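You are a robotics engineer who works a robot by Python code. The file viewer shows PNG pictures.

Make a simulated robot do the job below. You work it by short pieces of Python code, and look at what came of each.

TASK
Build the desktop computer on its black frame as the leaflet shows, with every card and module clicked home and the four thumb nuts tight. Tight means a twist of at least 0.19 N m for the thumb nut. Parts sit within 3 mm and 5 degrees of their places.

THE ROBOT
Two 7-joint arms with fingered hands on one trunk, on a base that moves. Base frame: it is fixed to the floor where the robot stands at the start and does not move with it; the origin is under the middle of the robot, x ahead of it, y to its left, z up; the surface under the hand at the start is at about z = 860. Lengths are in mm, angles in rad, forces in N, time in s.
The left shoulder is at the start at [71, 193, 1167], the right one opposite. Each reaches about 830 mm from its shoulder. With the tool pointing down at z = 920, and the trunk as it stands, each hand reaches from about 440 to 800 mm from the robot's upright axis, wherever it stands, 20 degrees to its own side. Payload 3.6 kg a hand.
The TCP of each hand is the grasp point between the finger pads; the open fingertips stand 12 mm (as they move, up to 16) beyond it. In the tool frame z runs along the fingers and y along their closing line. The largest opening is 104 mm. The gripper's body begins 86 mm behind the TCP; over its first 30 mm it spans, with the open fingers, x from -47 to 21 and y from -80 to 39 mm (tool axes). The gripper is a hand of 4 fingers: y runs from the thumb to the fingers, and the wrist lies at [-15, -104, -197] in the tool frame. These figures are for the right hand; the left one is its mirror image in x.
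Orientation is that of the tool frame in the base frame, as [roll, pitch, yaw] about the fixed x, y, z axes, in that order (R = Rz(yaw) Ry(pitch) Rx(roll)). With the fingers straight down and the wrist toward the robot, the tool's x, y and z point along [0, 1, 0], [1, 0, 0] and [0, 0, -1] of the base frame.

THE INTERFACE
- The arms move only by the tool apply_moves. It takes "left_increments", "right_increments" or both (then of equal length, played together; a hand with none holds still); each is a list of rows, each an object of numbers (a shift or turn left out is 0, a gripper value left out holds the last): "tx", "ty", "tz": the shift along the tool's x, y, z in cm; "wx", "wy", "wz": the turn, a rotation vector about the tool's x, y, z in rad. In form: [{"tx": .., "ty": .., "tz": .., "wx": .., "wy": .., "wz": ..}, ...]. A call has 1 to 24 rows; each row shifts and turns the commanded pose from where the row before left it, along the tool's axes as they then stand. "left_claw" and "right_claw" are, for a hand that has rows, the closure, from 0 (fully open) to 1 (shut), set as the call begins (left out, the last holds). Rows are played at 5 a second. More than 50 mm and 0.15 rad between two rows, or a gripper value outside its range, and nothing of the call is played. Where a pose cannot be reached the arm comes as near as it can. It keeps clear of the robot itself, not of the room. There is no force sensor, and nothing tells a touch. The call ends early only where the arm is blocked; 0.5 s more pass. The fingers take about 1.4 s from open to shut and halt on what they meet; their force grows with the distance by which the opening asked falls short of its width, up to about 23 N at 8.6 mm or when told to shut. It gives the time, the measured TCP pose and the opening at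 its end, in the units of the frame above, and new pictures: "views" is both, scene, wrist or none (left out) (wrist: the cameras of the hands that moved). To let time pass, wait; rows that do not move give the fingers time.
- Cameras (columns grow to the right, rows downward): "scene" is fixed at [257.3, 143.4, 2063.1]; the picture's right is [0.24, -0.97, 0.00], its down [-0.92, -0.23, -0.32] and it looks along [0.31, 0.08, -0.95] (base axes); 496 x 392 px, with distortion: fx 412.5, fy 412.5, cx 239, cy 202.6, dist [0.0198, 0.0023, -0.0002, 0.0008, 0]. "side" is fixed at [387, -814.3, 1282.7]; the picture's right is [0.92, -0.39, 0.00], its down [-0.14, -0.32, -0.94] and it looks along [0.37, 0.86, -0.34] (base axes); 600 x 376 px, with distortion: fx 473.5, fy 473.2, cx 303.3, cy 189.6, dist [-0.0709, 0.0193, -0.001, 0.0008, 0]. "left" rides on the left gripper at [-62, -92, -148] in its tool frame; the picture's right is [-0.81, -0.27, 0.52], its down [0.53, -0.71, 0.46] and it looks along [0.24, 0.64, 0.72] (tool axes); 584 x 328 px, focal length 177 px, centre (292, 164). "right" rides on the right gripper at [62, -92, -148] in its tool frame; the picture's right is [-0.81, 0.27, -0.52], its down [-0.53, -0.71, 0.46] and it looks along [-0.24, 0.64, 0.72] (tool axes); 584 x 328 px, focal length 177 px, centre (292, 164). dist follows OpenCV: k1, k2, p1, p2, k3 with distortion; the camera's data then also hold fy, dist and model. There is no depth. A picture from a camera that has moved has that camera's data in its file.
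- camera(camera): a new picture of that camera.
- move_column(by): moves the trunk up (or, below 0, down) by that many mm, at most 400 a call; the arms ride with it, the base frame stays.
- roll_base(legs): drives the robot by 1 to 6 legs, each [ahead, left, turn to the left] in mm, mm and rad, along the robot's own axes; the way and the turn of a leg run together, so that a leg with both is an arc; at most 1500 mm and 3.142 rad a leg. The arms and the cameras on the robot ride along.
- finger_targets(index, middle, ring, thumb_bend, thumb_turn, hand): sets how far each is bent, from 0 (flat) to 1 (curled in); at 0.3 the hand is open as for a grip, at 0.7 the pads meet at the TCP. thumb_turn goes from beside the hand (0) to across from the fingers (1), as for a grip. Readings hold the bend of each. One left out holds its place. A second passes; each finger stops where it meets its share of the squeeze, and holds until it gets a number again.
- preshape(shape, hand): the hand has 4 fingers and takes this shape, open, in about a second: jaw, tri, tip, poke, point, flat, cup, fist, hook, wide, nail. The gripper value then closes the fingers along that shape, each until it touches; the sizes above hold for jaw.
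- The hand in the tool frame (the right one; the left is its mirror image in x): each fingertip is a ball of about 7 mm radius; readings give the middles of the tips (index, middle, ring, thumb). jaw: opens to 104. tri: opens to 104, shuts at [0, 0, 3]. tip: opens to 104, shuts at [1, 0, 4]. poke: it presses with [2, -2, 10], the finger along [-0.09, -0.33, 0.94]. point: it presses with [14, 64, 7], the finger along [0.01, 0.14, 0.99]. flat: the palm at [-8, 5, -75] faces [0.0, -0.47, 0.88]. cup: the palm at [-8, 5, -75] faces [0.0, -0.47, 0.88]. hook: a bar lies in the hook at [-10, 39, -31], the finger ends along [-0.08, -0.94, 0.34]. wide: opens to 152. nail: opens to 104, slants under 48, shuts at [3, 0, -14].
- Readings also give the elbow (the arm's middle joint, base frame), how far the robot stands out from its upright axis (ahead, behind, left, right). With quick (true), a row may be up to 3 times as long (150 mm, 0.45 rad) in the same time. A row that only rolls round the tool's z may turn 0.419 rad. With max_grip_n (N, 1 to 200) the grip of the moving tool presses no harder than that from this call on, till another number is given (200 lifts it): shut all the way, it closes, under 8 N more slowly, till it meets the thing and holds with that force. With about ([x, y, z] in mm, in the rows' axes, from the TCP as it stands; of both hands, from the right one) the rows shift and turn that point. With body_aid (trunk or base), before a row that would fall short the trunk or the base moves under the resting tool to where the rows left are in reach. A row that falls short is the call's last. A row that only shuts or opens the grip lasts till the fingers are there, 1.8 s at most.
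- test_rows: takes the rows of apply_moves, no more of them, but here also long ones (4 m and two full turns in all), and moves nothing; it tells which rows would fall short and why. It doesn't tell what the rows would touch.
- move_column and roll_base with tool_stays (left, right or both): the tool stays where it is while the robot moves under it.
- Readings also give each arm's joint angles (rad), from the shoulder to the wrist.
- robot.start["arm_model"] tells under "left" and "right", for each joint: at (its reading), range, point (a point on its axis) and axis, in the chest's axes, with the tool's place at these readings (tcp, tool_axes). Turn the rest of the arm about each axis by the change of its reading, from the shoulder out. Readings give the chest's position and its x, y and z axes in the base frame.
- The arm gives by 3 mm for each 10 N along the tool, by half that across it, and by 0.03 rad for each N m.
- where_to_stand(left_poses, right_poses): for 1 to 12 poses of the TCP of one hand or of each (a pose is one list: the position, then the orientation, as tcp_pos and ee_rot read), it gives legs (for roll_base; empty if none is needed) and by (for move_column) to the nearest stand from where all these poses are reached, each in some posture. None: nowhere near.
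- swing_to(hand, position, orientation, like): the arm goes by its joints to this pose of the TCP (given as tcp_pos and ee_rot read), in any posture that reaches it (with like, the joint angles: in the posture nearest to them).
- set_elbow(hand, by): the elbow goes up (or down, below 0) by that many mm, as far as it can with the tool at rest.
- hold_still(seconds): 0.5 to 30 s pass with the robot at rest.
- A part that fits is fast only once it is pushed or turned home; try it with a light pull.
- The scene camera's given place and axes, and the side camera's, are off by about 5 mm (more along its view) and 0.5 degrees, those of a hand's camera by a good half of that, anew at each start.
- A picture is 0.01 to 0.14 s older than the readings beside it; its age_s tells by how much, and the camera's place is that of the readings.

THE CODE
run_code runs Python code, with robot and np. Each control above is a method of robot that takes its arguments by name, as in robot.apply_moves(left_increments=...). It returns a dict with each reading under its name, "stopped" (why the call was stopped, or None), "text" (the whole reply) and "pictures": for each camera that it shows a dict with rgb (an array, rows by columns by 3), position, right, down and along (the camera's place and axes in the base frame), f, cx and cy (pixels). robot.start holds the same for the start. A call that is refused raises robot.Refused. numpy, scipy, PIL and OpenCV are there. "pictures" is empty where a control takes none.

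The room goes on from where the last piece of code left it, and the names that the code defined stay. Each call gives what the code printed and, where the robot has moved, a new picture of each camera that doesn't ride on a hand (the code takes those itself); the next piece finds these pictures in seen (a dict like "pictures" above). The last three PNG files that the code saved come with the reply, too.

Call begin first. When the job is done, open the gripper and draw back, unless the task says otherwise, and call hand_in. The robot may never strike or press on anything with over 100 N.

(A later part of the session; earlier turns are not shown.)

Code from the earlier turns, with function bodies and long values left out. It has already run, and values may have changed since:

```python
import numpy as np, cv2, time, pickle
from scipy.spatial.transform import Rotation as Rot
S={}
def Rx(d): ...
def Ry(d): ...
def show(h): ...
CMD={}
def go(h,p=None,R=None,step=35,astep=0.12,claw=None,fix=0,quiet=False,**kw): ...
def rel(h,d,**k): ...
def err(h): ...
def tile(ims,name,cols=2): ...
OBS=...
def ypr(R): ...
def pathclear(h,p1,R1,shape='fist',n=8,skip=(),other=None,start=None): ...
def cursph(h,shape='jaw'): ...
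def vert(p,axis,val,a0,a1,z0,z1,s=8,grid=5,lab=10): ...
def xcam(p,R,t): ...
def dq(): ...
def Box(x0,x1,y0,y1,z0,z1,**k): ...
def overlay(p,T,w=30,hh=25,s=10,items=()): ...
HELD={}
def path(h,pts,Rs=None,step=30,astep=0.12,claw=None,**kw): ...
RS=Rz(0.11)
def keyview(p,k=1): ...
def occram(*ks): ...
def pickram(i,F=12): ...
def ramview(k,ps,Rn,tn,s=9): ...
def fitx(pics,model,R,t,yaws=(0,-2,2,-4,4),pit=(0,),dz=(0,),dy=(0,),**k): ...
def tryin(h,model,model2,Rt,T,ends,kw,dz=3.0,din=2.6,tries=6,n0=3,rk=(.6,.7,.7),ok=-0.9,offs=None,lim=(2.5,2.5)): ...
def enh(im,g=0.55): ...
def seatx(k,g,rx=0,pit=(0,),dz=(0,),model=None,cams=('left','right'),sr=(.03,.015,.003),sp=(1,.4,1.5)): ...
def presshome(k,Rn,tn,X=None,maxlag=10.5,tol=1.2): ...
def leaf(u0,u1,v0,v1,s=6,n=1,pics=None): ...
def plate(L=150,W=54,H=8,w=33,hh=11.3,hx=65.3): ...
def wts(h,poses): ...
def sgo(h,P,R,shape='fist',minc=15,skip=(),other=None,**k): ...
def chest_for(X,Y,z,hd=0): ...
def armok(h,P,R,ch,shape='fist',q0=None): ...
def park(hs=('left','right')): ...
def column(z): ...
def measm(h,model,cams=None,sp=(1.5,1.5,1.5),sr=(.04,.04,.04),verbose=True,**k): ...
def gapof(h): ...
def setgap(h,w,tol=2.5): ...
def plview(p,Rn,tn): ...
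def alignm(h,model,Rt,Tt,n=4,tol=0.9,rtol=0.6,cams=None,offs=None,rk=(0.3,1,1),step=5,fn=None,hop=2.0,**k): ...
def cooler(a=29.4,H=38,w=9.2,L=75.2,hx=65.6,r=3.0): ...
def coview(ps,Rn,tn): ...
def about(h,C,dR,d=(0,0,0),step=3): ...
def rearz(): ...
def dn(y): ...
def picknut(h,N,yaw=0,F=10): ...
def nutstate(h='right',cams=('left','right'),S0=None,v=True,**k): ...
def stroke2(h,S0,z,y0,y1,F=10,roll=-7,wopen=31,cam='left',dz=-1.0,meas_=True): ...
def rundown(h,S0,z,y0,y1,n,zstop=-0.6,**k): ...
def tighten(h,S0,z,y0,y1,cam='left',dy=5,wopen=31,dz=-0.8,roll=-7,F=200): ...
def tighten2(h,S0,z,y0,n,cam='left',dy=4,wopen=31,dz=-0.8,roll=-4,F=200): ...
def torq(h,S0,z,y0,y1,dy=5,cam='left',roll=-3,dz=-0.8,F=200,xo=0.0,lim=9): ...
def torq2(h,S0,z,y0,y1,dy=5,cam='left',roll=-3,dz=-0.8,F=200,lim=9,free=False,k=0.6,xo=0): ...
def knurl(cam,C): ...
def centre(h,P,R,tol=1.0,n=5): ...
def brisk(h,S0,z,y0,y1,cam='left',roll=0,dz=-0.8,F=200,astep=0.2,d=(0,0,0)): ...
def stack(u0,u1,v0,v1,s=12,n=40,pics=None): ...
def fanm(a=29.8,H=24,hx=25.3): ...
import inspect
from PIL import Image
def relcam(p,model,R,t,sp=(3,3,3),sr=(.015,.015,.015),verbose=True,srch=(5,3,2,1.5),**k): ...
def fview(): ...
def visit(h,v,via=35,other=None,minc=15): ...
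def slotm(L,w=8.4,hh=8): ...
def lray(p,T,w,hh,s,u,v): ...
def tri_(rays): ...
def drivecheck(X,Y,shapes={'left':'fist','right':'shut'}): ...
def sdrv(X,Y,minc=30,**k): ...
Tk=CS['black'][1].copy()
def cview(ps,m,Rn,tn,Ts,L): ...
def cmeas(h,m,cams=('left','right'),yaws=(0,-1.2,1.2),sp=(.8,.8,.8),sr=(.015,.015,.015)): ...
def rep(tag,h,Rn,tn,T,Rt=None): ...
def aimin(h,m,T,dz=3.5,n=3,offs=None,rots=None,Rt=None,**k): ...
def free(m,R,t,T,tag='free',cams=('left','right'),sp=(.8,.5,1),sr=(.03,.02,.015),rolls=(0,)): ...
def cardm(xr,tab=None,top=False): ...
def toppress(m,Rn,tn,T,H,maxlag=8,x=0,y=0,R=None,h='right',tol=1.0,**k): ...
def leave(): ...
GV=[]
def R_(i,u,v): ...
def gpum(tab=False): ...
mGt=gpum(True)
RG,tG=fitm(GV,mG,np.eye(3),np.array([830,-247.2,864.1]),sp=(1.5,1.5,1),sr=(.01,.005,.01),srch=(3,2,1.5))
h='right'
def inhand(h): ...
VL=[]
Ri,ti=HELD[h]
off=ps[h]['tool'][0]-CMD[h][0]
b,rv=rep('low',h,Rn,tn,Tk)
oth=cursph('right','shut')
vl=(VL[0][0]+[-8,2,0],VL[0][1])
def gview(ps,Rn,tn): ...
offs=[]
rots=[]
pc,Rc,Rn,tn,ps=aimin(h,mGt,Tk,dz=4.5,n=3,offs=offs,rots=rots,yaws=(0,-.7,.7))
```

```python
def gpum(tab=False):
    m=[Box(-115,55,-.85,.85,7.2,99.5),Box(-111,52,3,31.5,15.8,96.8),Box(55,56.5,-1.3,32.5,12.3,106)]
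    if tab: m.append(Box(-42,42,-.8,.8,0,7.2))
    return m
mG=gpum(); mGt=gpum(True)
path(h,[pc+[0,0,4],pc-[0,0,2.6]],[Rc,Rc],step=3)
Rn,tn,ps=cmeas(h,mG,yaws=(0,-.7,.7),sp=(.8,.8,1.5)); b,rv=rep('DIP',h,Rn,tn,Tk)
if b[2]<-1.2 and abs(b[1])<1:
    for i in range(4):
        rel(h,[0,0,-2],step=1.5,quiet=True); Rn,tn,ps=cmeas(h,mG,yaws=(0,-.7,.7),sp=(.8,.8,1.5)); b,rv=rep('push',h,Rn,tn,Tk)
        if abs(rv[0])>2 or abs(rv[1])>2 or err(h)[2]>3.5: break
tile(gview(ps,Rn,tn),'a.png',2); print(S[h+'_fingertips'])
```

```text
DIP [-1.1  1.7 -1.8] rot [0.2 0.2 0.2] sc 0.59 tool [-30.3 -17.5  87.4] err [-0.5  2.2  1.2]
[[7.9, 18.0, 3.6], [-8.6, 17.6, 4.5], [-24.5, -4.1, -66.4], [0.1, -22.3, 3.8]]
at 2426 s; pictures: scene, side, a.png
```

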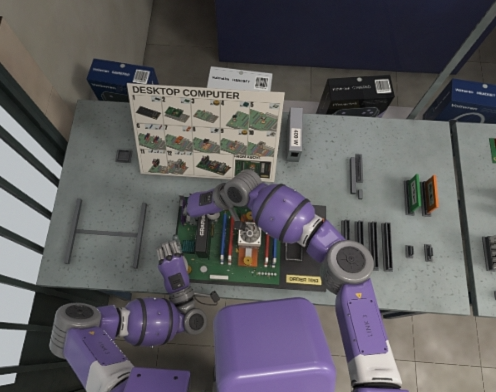

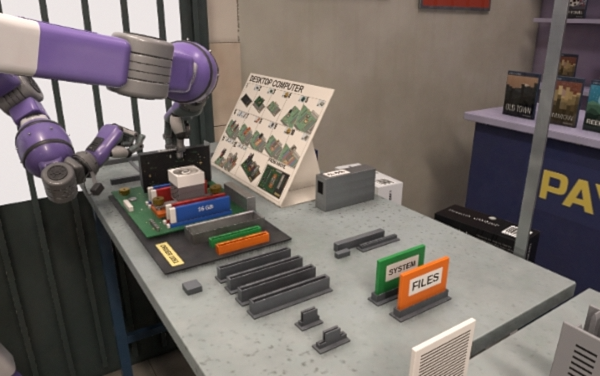

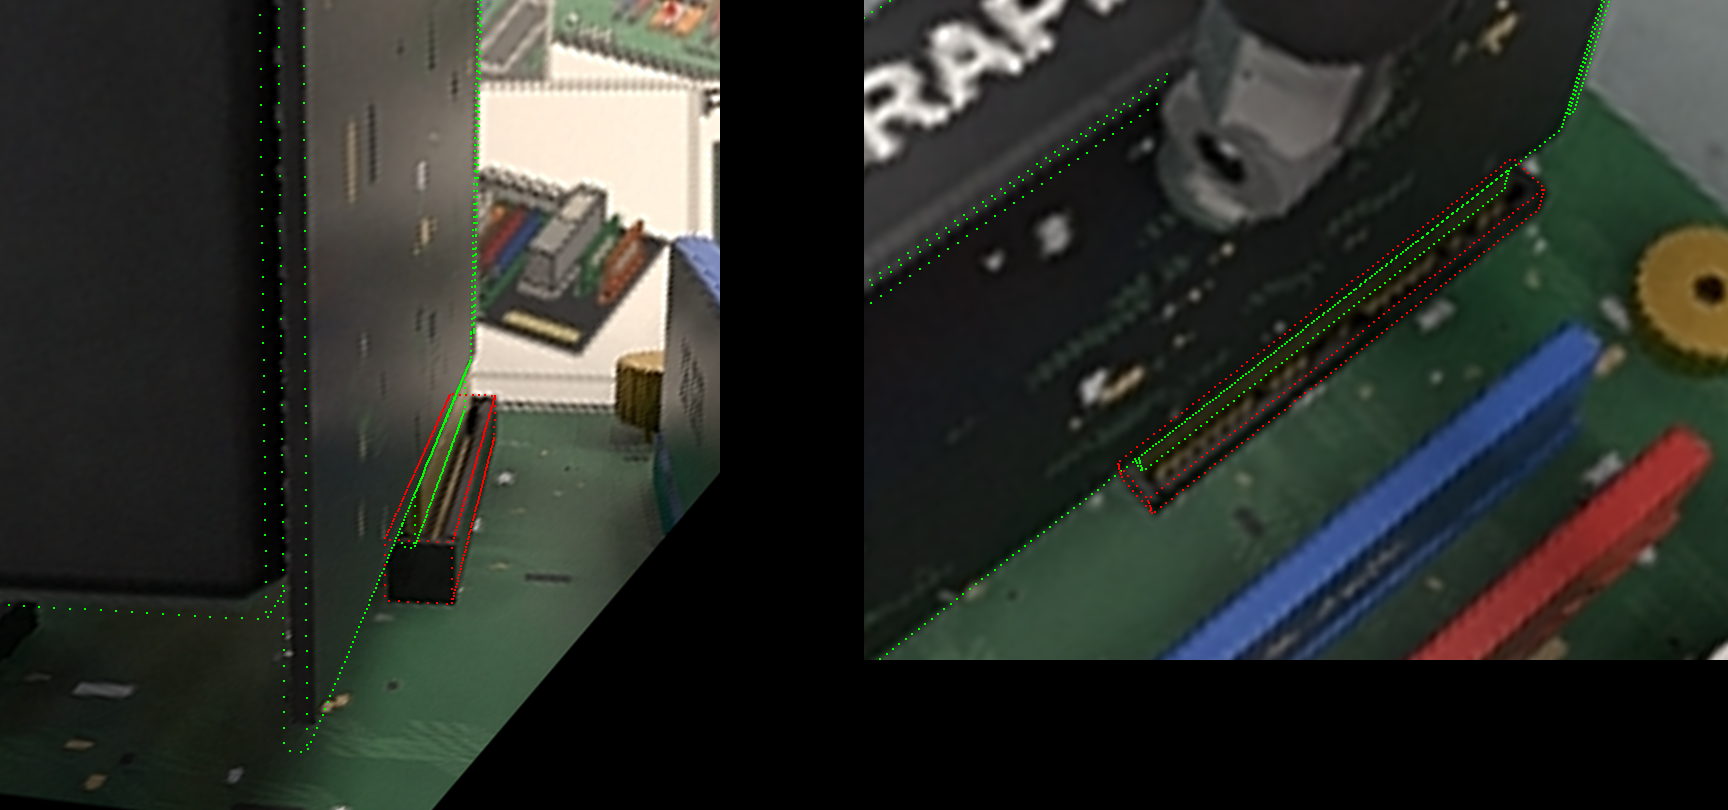

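```python
H0=HELD[h]
go(h,pc+[0,0,4.5],step=3,quiet=True)
Rn,tn,ps=cmeas(h,mGt,yaws=(0,-.7,.7),sp=(.8,.8,2)); rep('up',h,Rn,tn,Tk); a=gview(ps,Rn,tn)
offs=[];rots=[]
pc,Rc,Rn,tn,ps=aimin(h,mGt,Tk,dz=3.0,n=2,offs=offs,rots=rots,yaws=(0,-.7,.7),sp=(.8,.8,1.5))
tile(a+gview(ps,Rn,tn),'a.png',2); print(S[h+'_fingertips'])
```

```text
up [ 0.3 -0.7  5.5] rot [-0.6 -1.2  0.2] sc 0.64 tool [-30.3 -19.2  87.8] err [-0.3  1.9  1.1]
 hov [ 0.6 -0.8  5.6] rot [-0.6 -1.5  0.2] sc 0.66 tool [-30.6 -19.2  87.6] err [-0.3  1.9  1.1]
 hov [0.5 0.  3.1] rot [-0.2 -0.3  0.1] sc 0.66 tool [-31.1 -19.5  86.8] err [-0.6  1.2  0.4]
 hov [0.9 0.2 2.9] rot [-0.2 -0.5  0.1] sc 0.67 tool [-31.3 -19.5  86.7] err [-0.3  1.2  0.4]
[[7.9, 18.0, 3.6], [-7.7, 17.9, 5.8], [-24.5, -4.1, -66.4], [-0.4, -23.6, 2.8]]
at 2428 s; pictures: scene, side, a.png
```

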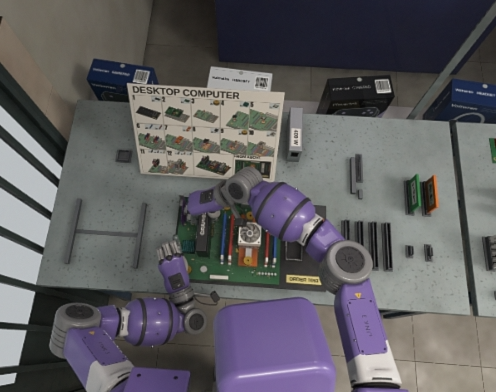

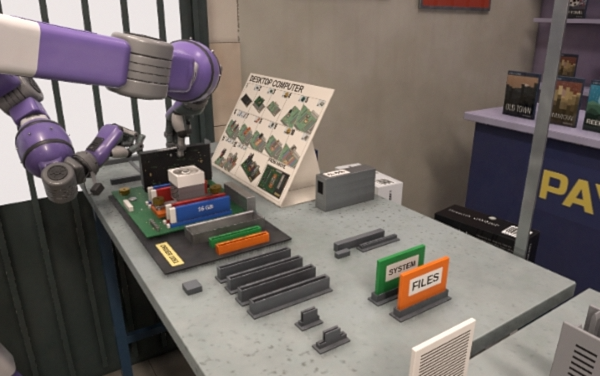

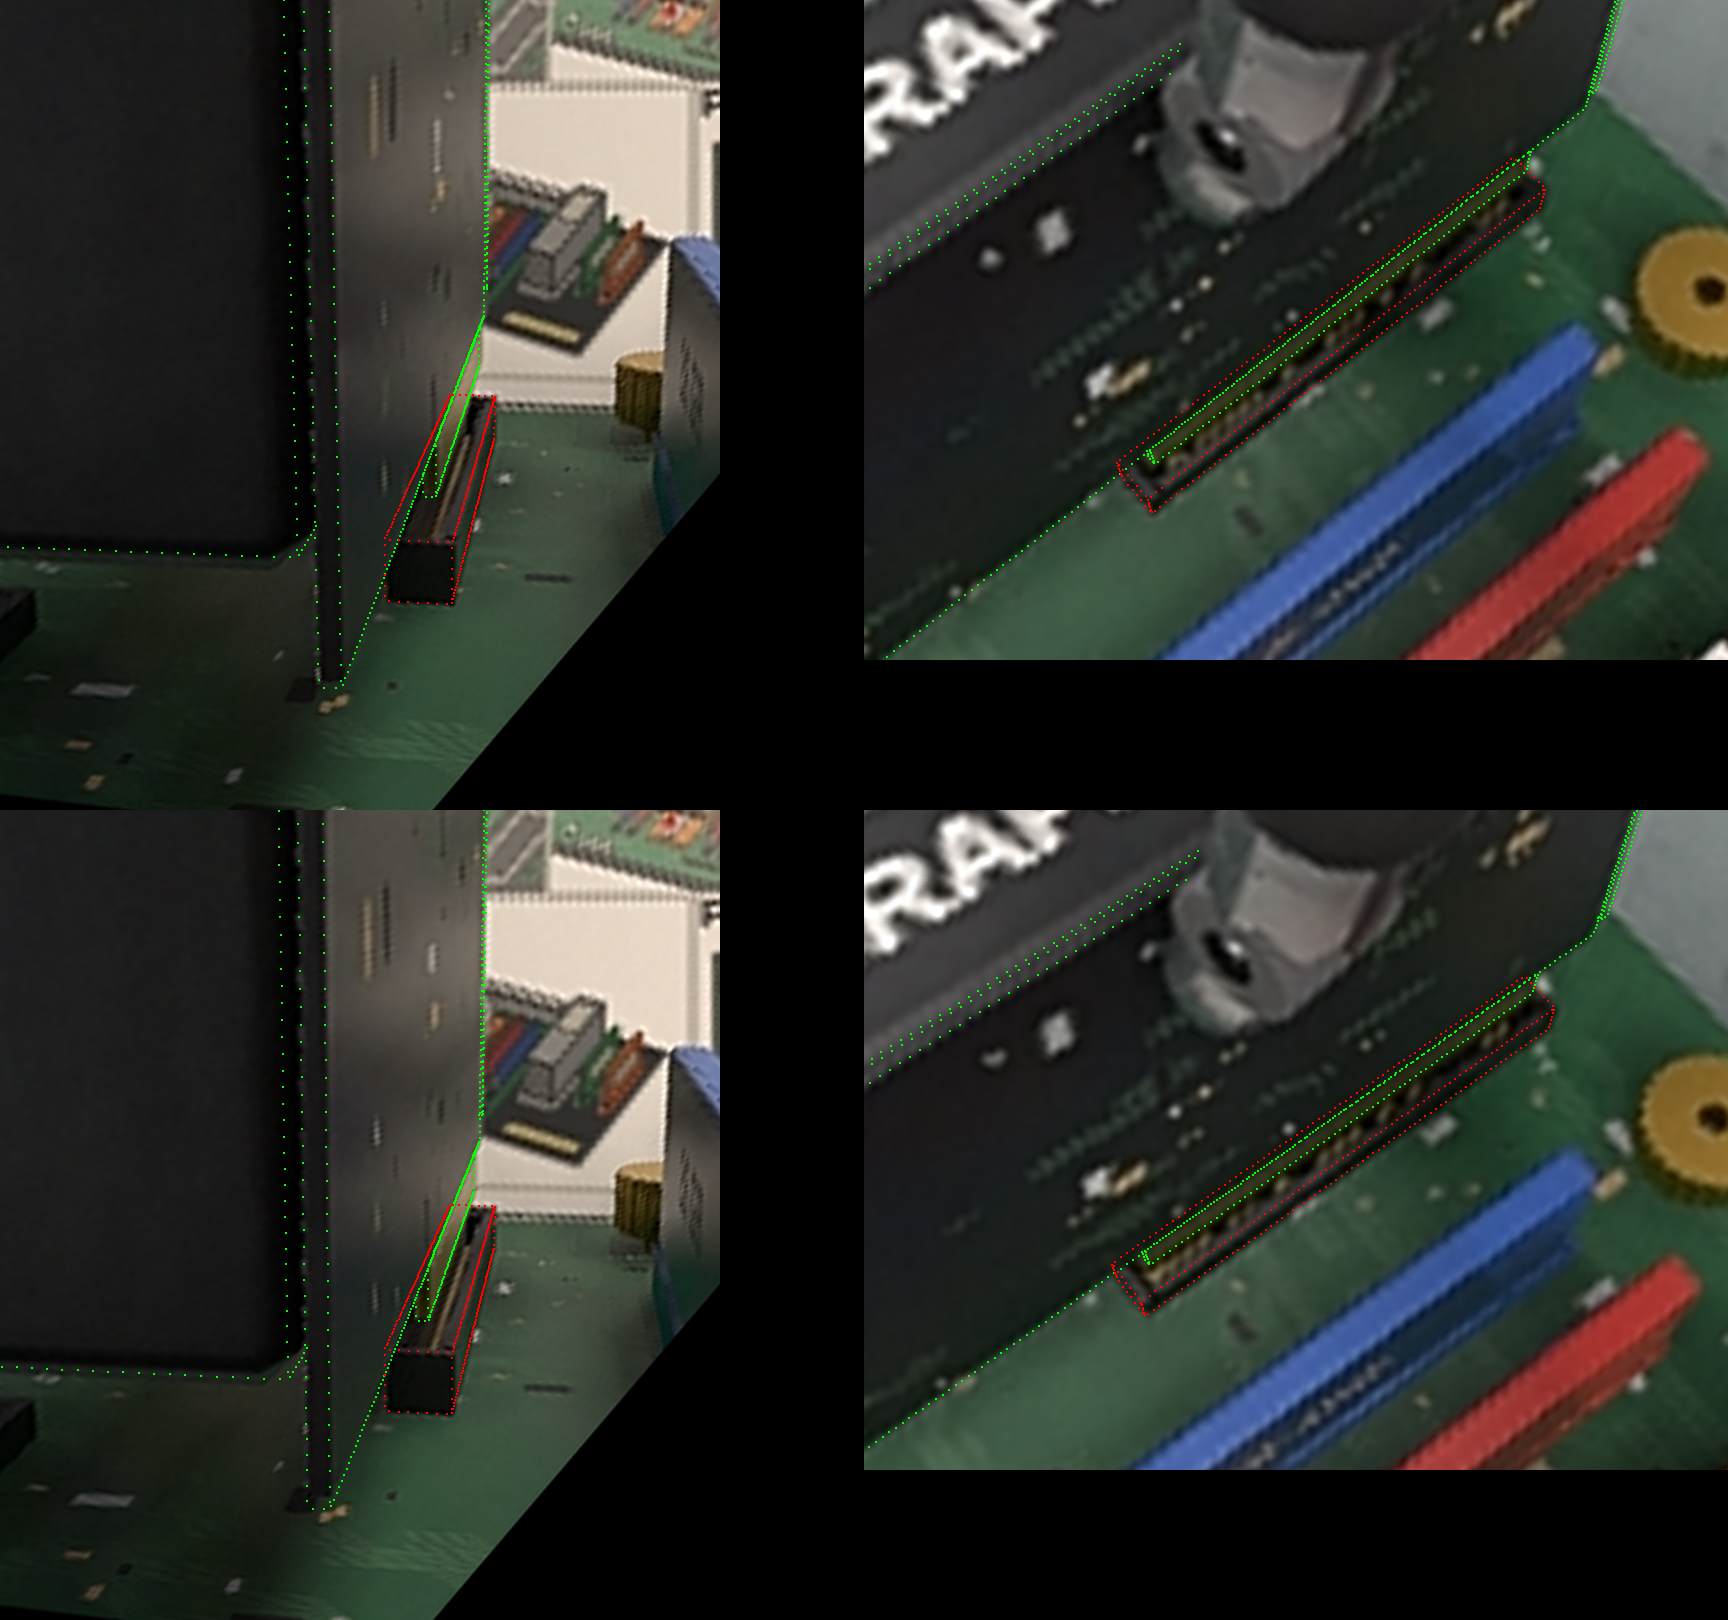

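```python
go(h,pc-[0,0.2,2.6],Rc,step=3,quiet=True)
Rn,tn,ps=cmeas(h,mG,yaws=(0,-.7,.7),sp=(.8,.8,1.5)); b,rv=rep('DIP',h,Rn,tn,Tk)
tile(gview(ps,Rn,tn),'a.png',2); print(S[h+'_fingertips'])
```

```text
DIP [ 2.3 -0.8 -1.8] rot [-1.  -1.7 -0.1] sc 0.54 tool [-33.9 -19.3  87.5] err [-0.3  1.9  1.2]
[[8.0, 15.5, 3.9], [-9.2, 16.1, 3.7], [-24.5, -4.1, -66.4], [0.0, -20.7, 2.9]]
at 2429 s; pictures: scene, side, a.png
```

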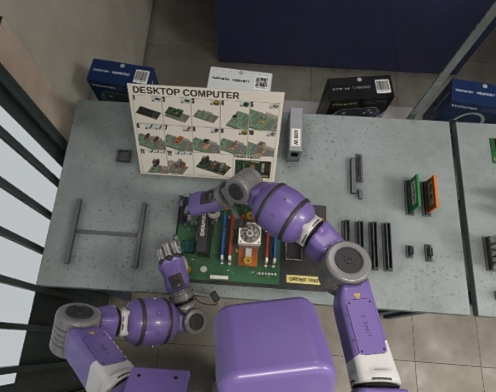

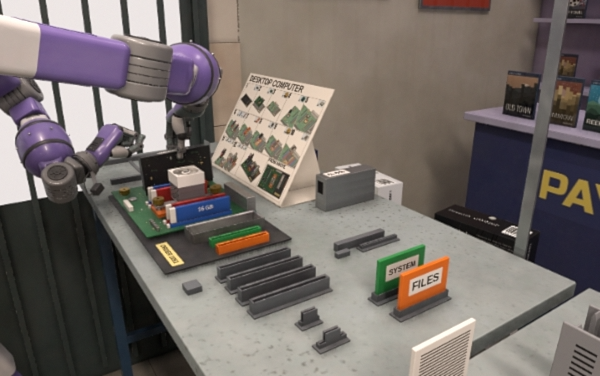

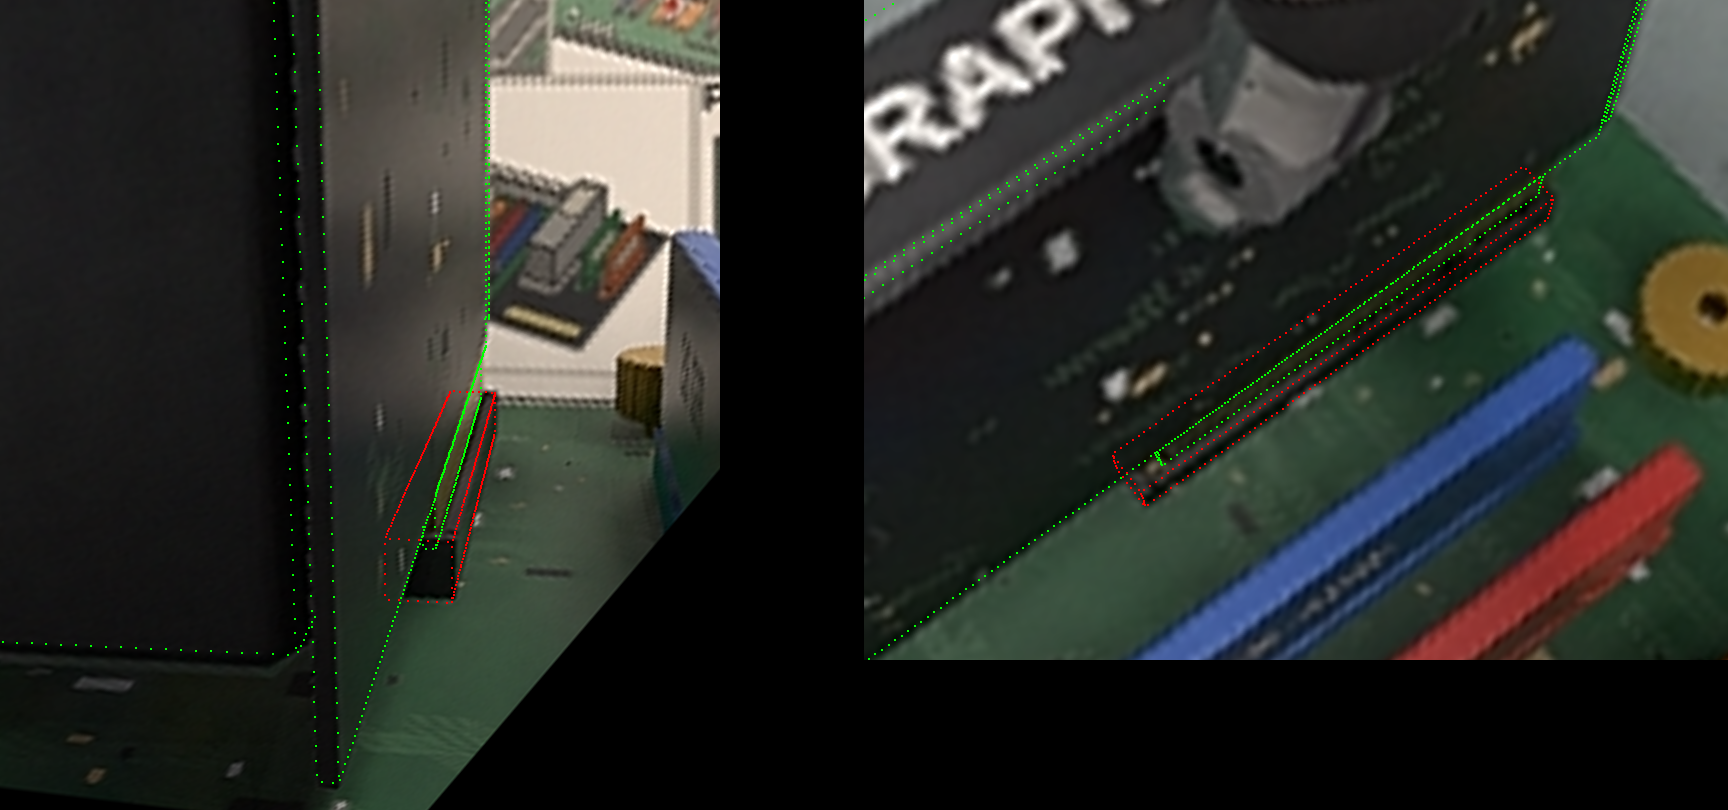

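```python
C=tn+Rn@[-42,0,0]
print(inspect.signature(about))
dR=Ry(1.3)@Rx(0.8); P0,R0_=CMD[h]
go(h,C+dR@(P0-C)+[-2.3,0.3,0.6],dR@R0_,step=1.5,quiet=True)
Rn,tn,ps=cmeas(h,mG,yaws=(0,-.7,.7),sp=(1.2,.8,1.5)); b,rv=rep('slide',h,Rn,tn,Tk)
tile(gview(ps,Rn,tn),'a.png',2); print(S[h+'_fingertips'])
```

```text
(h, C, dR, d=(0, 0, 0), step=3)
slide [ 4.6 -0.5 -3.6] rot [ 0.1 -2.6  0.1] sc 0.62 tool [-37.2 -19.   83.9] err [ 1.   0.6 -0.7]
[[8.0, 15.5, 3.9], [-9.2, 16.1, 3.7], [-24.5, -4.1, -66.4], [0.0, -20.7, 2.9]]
at 2429 s; pictures: scene, side, a.png
```

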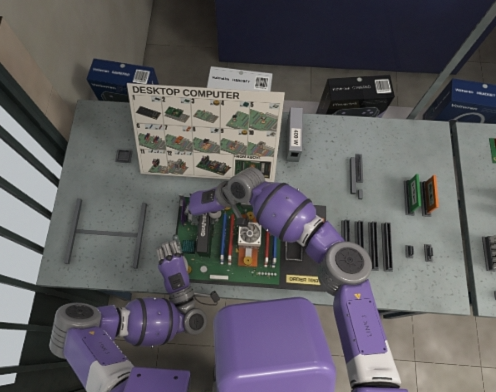

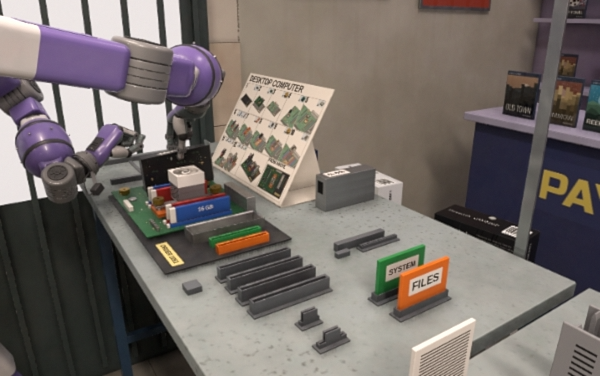

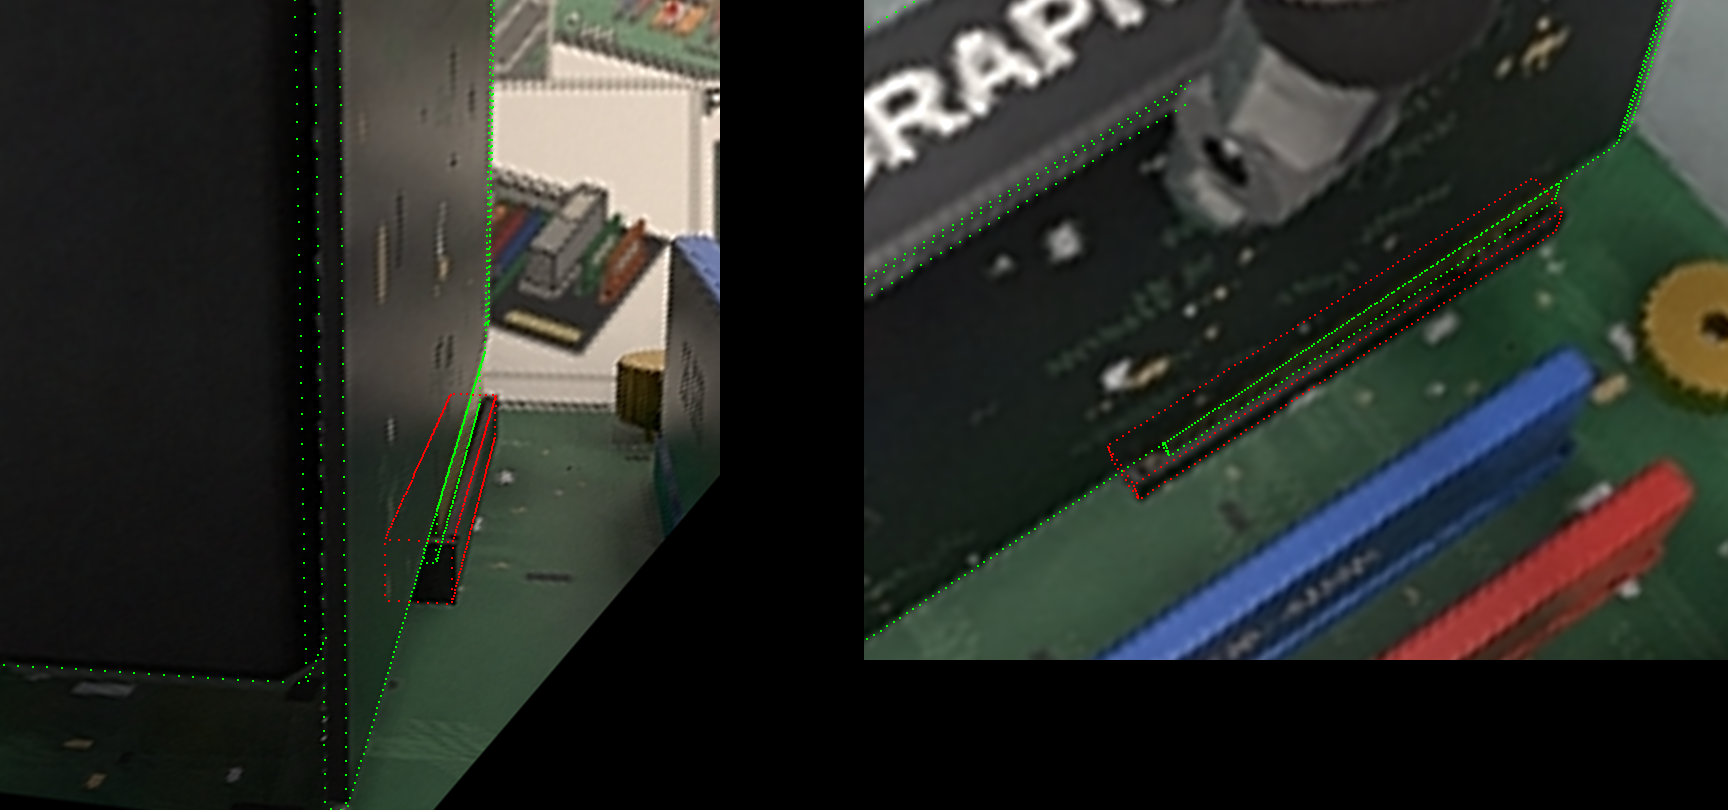

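```python
def bright(im,g=0.55): return Image.fromarray(((np.array(im)/255.)**g*255).astype(np.uint8))
ref=xcam(GV[1],RG,tG)
a=vert(ps['right'],'y',197.05,495,685,872,990,s=6); 
b_=vert(ref,'y',-0.85,495-616.2,685-616.2,872-887.6,990-887.6,s=6)
tile([bright(a),bright(b_)],'a.png',1); print(ps['right']['n'],ps['right']['d'],ps['right']['position'])
```

```text
26 [-1.3864925   0.85513402  0.17952918 -0.0015768  -0.00089949 -0.00125685] [ 548.92412658  114.64274862 1122.12511936]
at 2429 s; pictures: a.png
```

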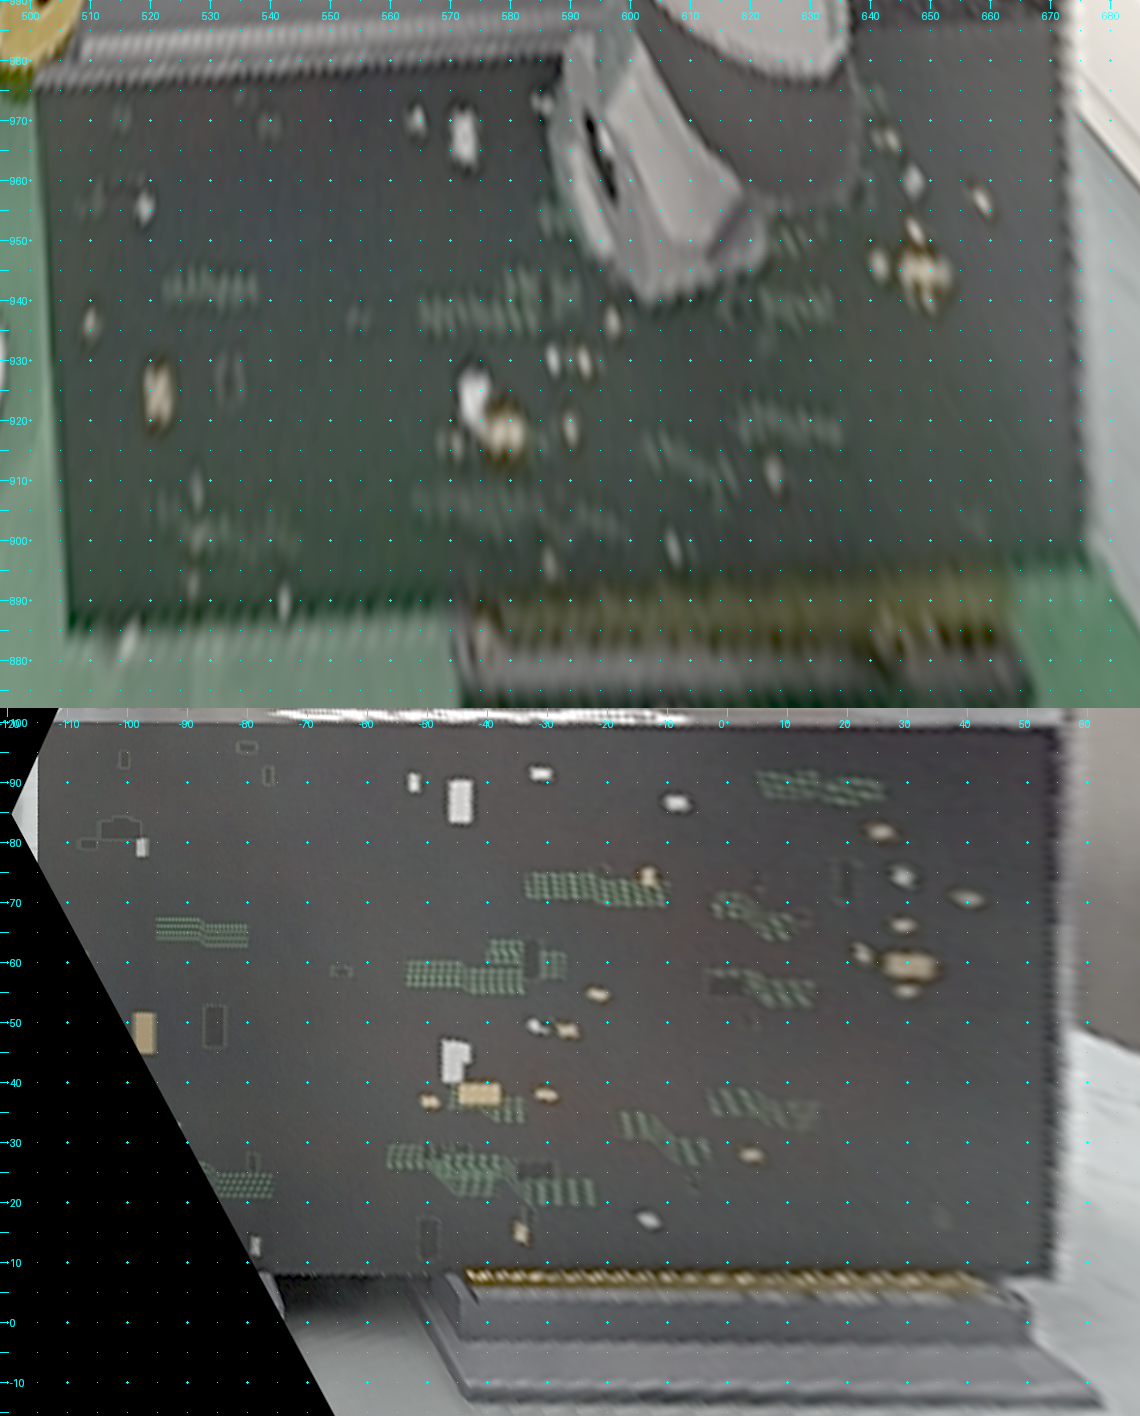

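```python
Ri,ti=HELD[h]; print('tcp in body',(-Ri.T@ti).round(1),inhand(h),ypr(CMD[h][1]))
rel(h,[0,0,10],step=2.5,quiet=True)
Rn,tn,ps=cmeas(h,mGt,yaws=(0,-.7,.7),sp=(1.2,.8,2),sr=(.015,.025,.015)); rep('up',h,Rn,tn,Tk)
Rn,tn,ps=cmeas(h,mGt,yaws=(0,-.7,.7),sp=(1.2,.8,2),sr=(.015,.025,.015)); rep('up',h,Rn,tn,Tk)
Ri,ti=HELD[h]; print('tcp in body',(-Ri.T@ti).round(1),inhand(h),S[h+'_fingertips'])
tile([bright(vert(ps['right'],'y',tn[1]-.85,495,685,872,990,s=5))]+gview(ps,Rn,tn)[:1],'a.png',2)
```

```text
tcp in body [-22.7  16.4  89.4] (array([-37.2, -19. ,  83.9]), array([-1.8, -9.5,  0.4])) [89.8  2.   6.9]
up [ 5.8 -1.4  8.2] rot [-0.1 -3.3  0.1] sc 0.65 tool [-38.1 -19.9  83.7] err [0.  1.3 0.1]
up [ 6.  -1.4  8.1] rot [-0.1 -3.4  0.1] sc 0.66 tool [-38.3 -19.9  83.7] err [0.  1.3 0.1]
tcp in body [-22.6  17.2  89.8] (array([-38.3, -19.9,  83.7]), array([ -2. , -10.2,   0.6])) [[8.0, 15.5, 3.9], [-9.2, 16.1, 3.7], [-24.5, -4.1, -66.4], [0.0, -20.7, 2.9]]
at 2431 s; pictures: scene, side, a.png
```

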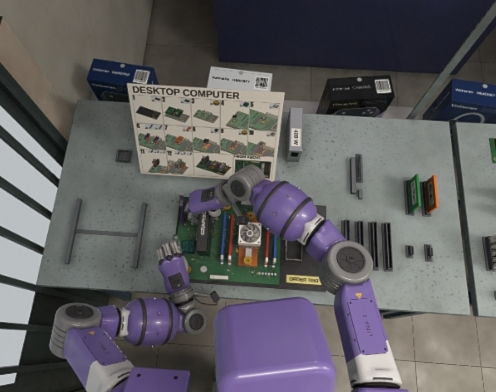

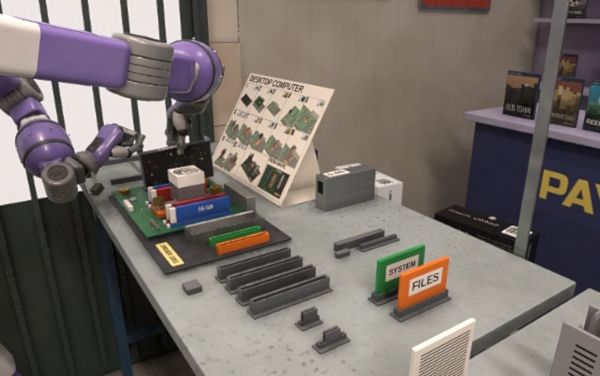

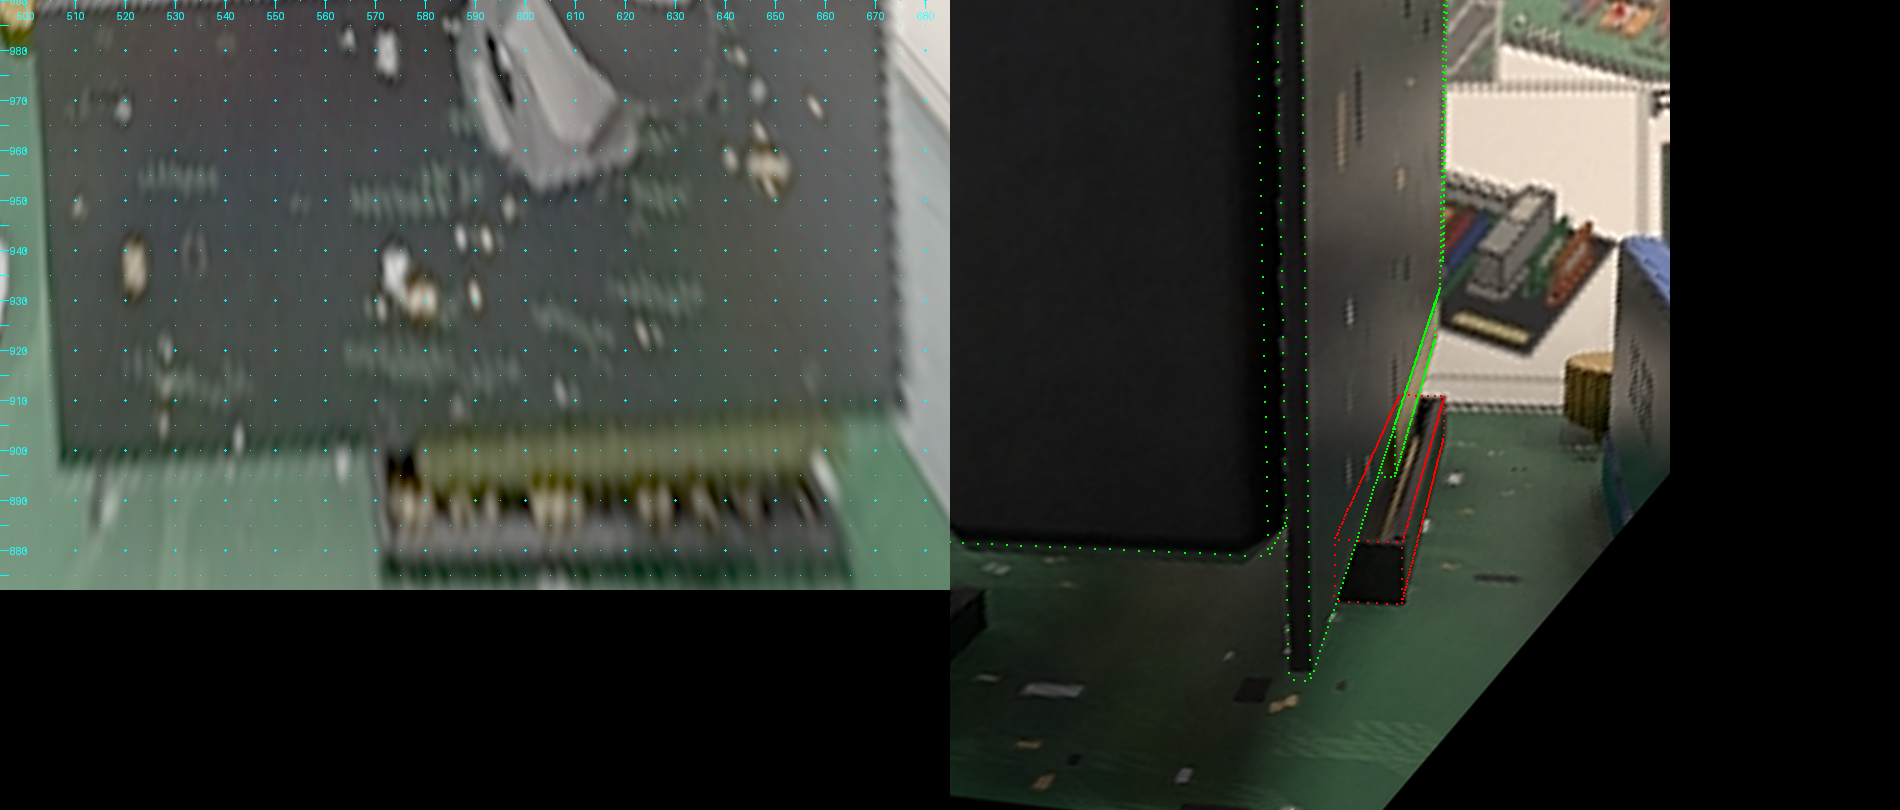

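```python
Tk2=Tk+[-0.6,0,0]
Ri,ti=HELD[h]; Rc=RS@Ri.T; P=CMD[h][0]; go(h,P+[0,0,1],Rc,astep=0.02,quiet=True)
offs=[];rots=[]
for i in range(4):
    Rn,tn,ps=cmeas(h,mGt,yaws=(0,-.7,.7),sp=(1.2,.8,1.5),sr=(.015,.02,.015)); b,rv=rep('hov',h,Rn,tn,Tk2); a=HELD[h][1]
    offs.append(tn-CMD[h][0]-CMD[h][1]@a); Rc=RS@Rn.T@CMD[h][1]; Rc=Rot.from_rotvec(.7*Rot.from_matrix(Rc@CMD[h][1].T).as_rotvec()).as_matrix()@CMD[h][1]
    pc=Tk2-np.mean(offs,0)-Rc@a
    if i==3: break
    path(h,[pc+[0,0,5],pc+[0,0,3]],[Rc,Rc],step=6)
print(inhand(h),S[h+'_fingertips'],ypr(Rc))
tile([bright(vert(ps['right'],'y',tn[1]-.85,555,685,872,920,s=6))]+gview(ps,Rn,tn)[:1],'a.png',2)
```

```text
hov [ 2.2 -0.5  6.3] rot [-0.3 -0.7  0.1] sc 0.69 tool [-40.3 -19.2  84.6] err [-0.1  1.3 -1.3]
hov [-0.7  0.1  2.2] rot [-0.  -0.4 -0.2] sc 0.66 tool [-41.  -19.   83.3] err [-1.1  2.4 -2.5]
hov [-1.3 -0.2  3. ] rot [-0.1 -0.3 -0.2] sc 0.61 tool [-40.  -19.1  82.4] err [-1.2  2.4 -2.2]
hov [ 0.5 -1.5  2.1] rot [-0.1 -0.1 -0.2] sc 0.61 tool [-40.6 -19.5  83.5] err [ 0.7  0.4 -1.5]
(array([-40.6, -19.5,  83.5]), array([ -2. , -11.4,   0.6])) [[8.0, 15.5, 3.9], [-9.2, 16.1, 3.7], [-24.5, -4.1, -66.4], [0.0, -20.7, 2.9]] [89.6  2.2 11.2]
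at 2434 s; pictures: scene, side, a.png
```

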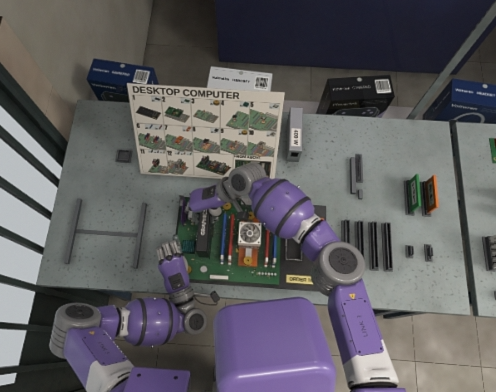

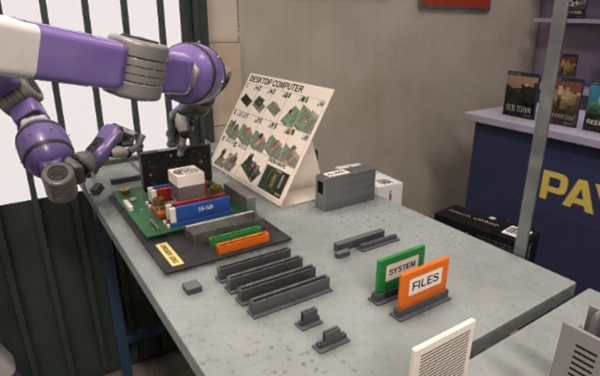

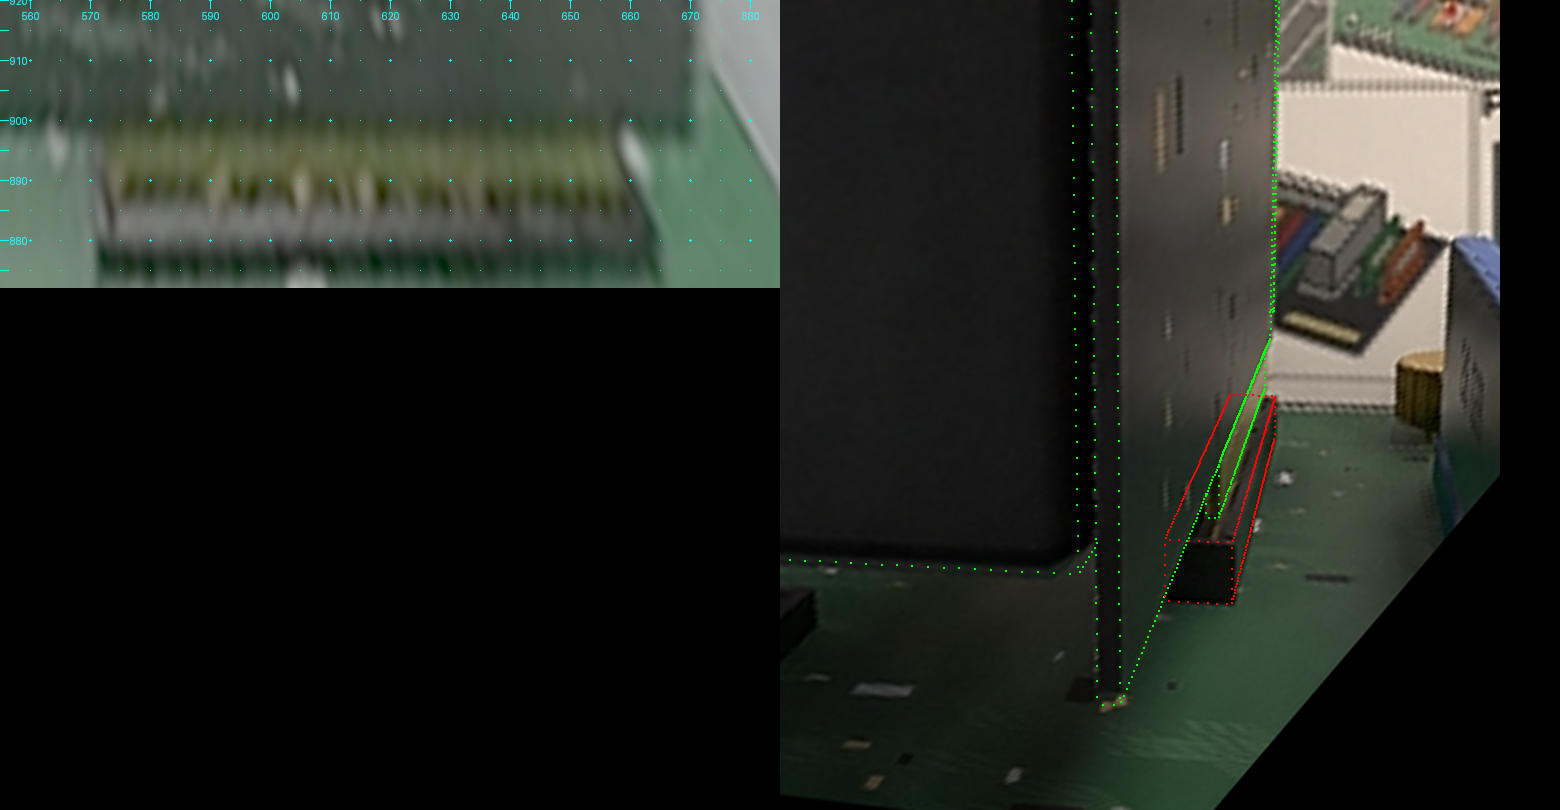

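```python
pc=Tk2-np.mean(offs[1:],0)-Rc@a
path(h,[pc+[0,0,1.5],pc-[0,0,2.0]],[Rc,Rc],step=2)
Rn,tn,ps=cmeas(h,mG,yaws=(0,-.7,.7),sp=(1.2,.8,1.5),sr=(.015,.02,.015)); b,rv=rep('DIP',h,Rn,tn,Tk)
def gv2(): tile([bright(vert(ps['right'],'y',tn[1]-.85,495,685,872,990,s=4.5))]+gview(ps,Rn,tn)[:1],'a.png',2); print(S[h+'_fingertips'])
gv2()
```

```text
DIP [ 2.1 -0.8  0.5] rot [-0.  -0.7  0.3] sc 0.64 tool [-39.5 -19.1  84.1] err [1.9 0.2 0.2]
[[8.0, 15.5, 3.9], [-9.2, 16.1, 3.7], [-24.5, -4.1, -66.4], [0.0, -20.7, 2.9]]
at 2435 s; pictures: scene, side, a.png
```

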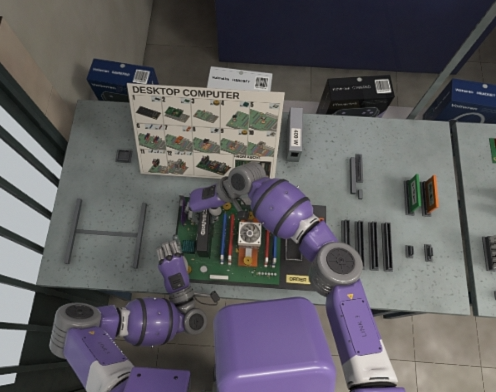

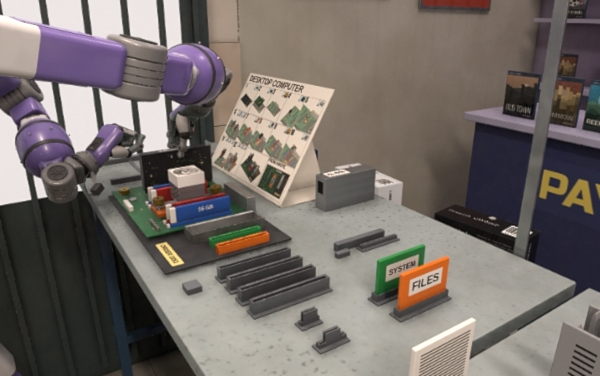

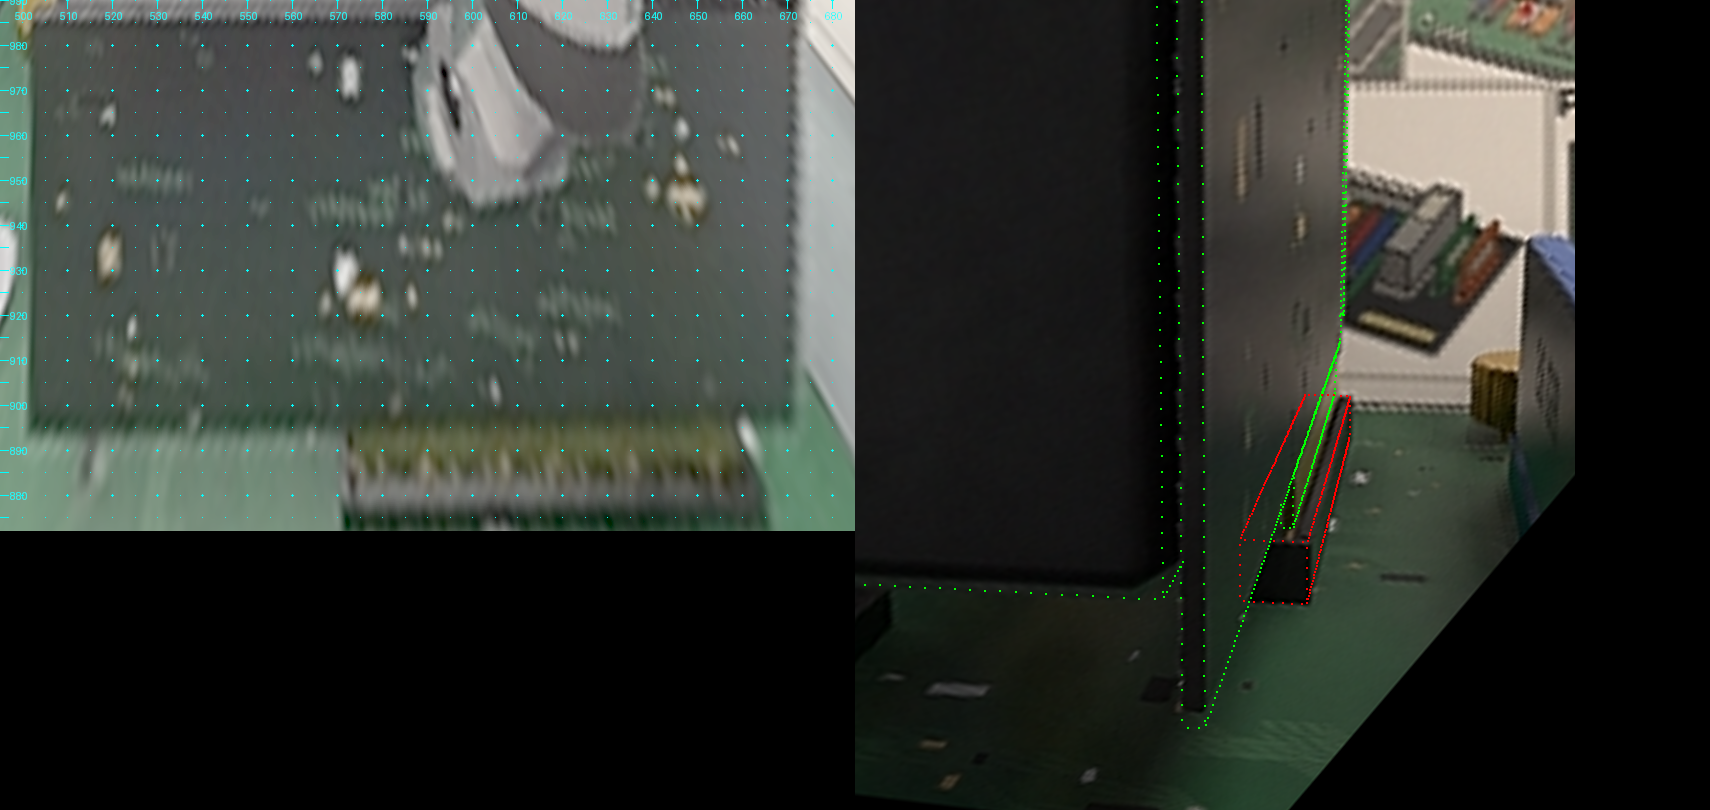

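```python
rel(h,[-0.5,0.3,-2.8],step=1.5,quiet=True)
Rn,tn,ps=cmeas(h,mG,yaws=(0,-.7,.7),sp=(1.2,.8,1.5),sr=(.015,.02,.015)); b,rv=rep('DIP',h,Rn,tn,Tk)
gv2()
```

```text
DIP [ 3.9 -0.6 -2.4] rot [-0.5 -2.8  0.9] sc 0.45 tool [-44.  -19.9  83.9] err [-0.5  1.3  1.1]
[[8.8, 16.0, 4.0], [-8.2, 16.9, 4.1], [-24.5, -4.1, -66.4], [1.5, -21.6, 2.9]]
at 2436 s; pictures: scene, side, a.png
```

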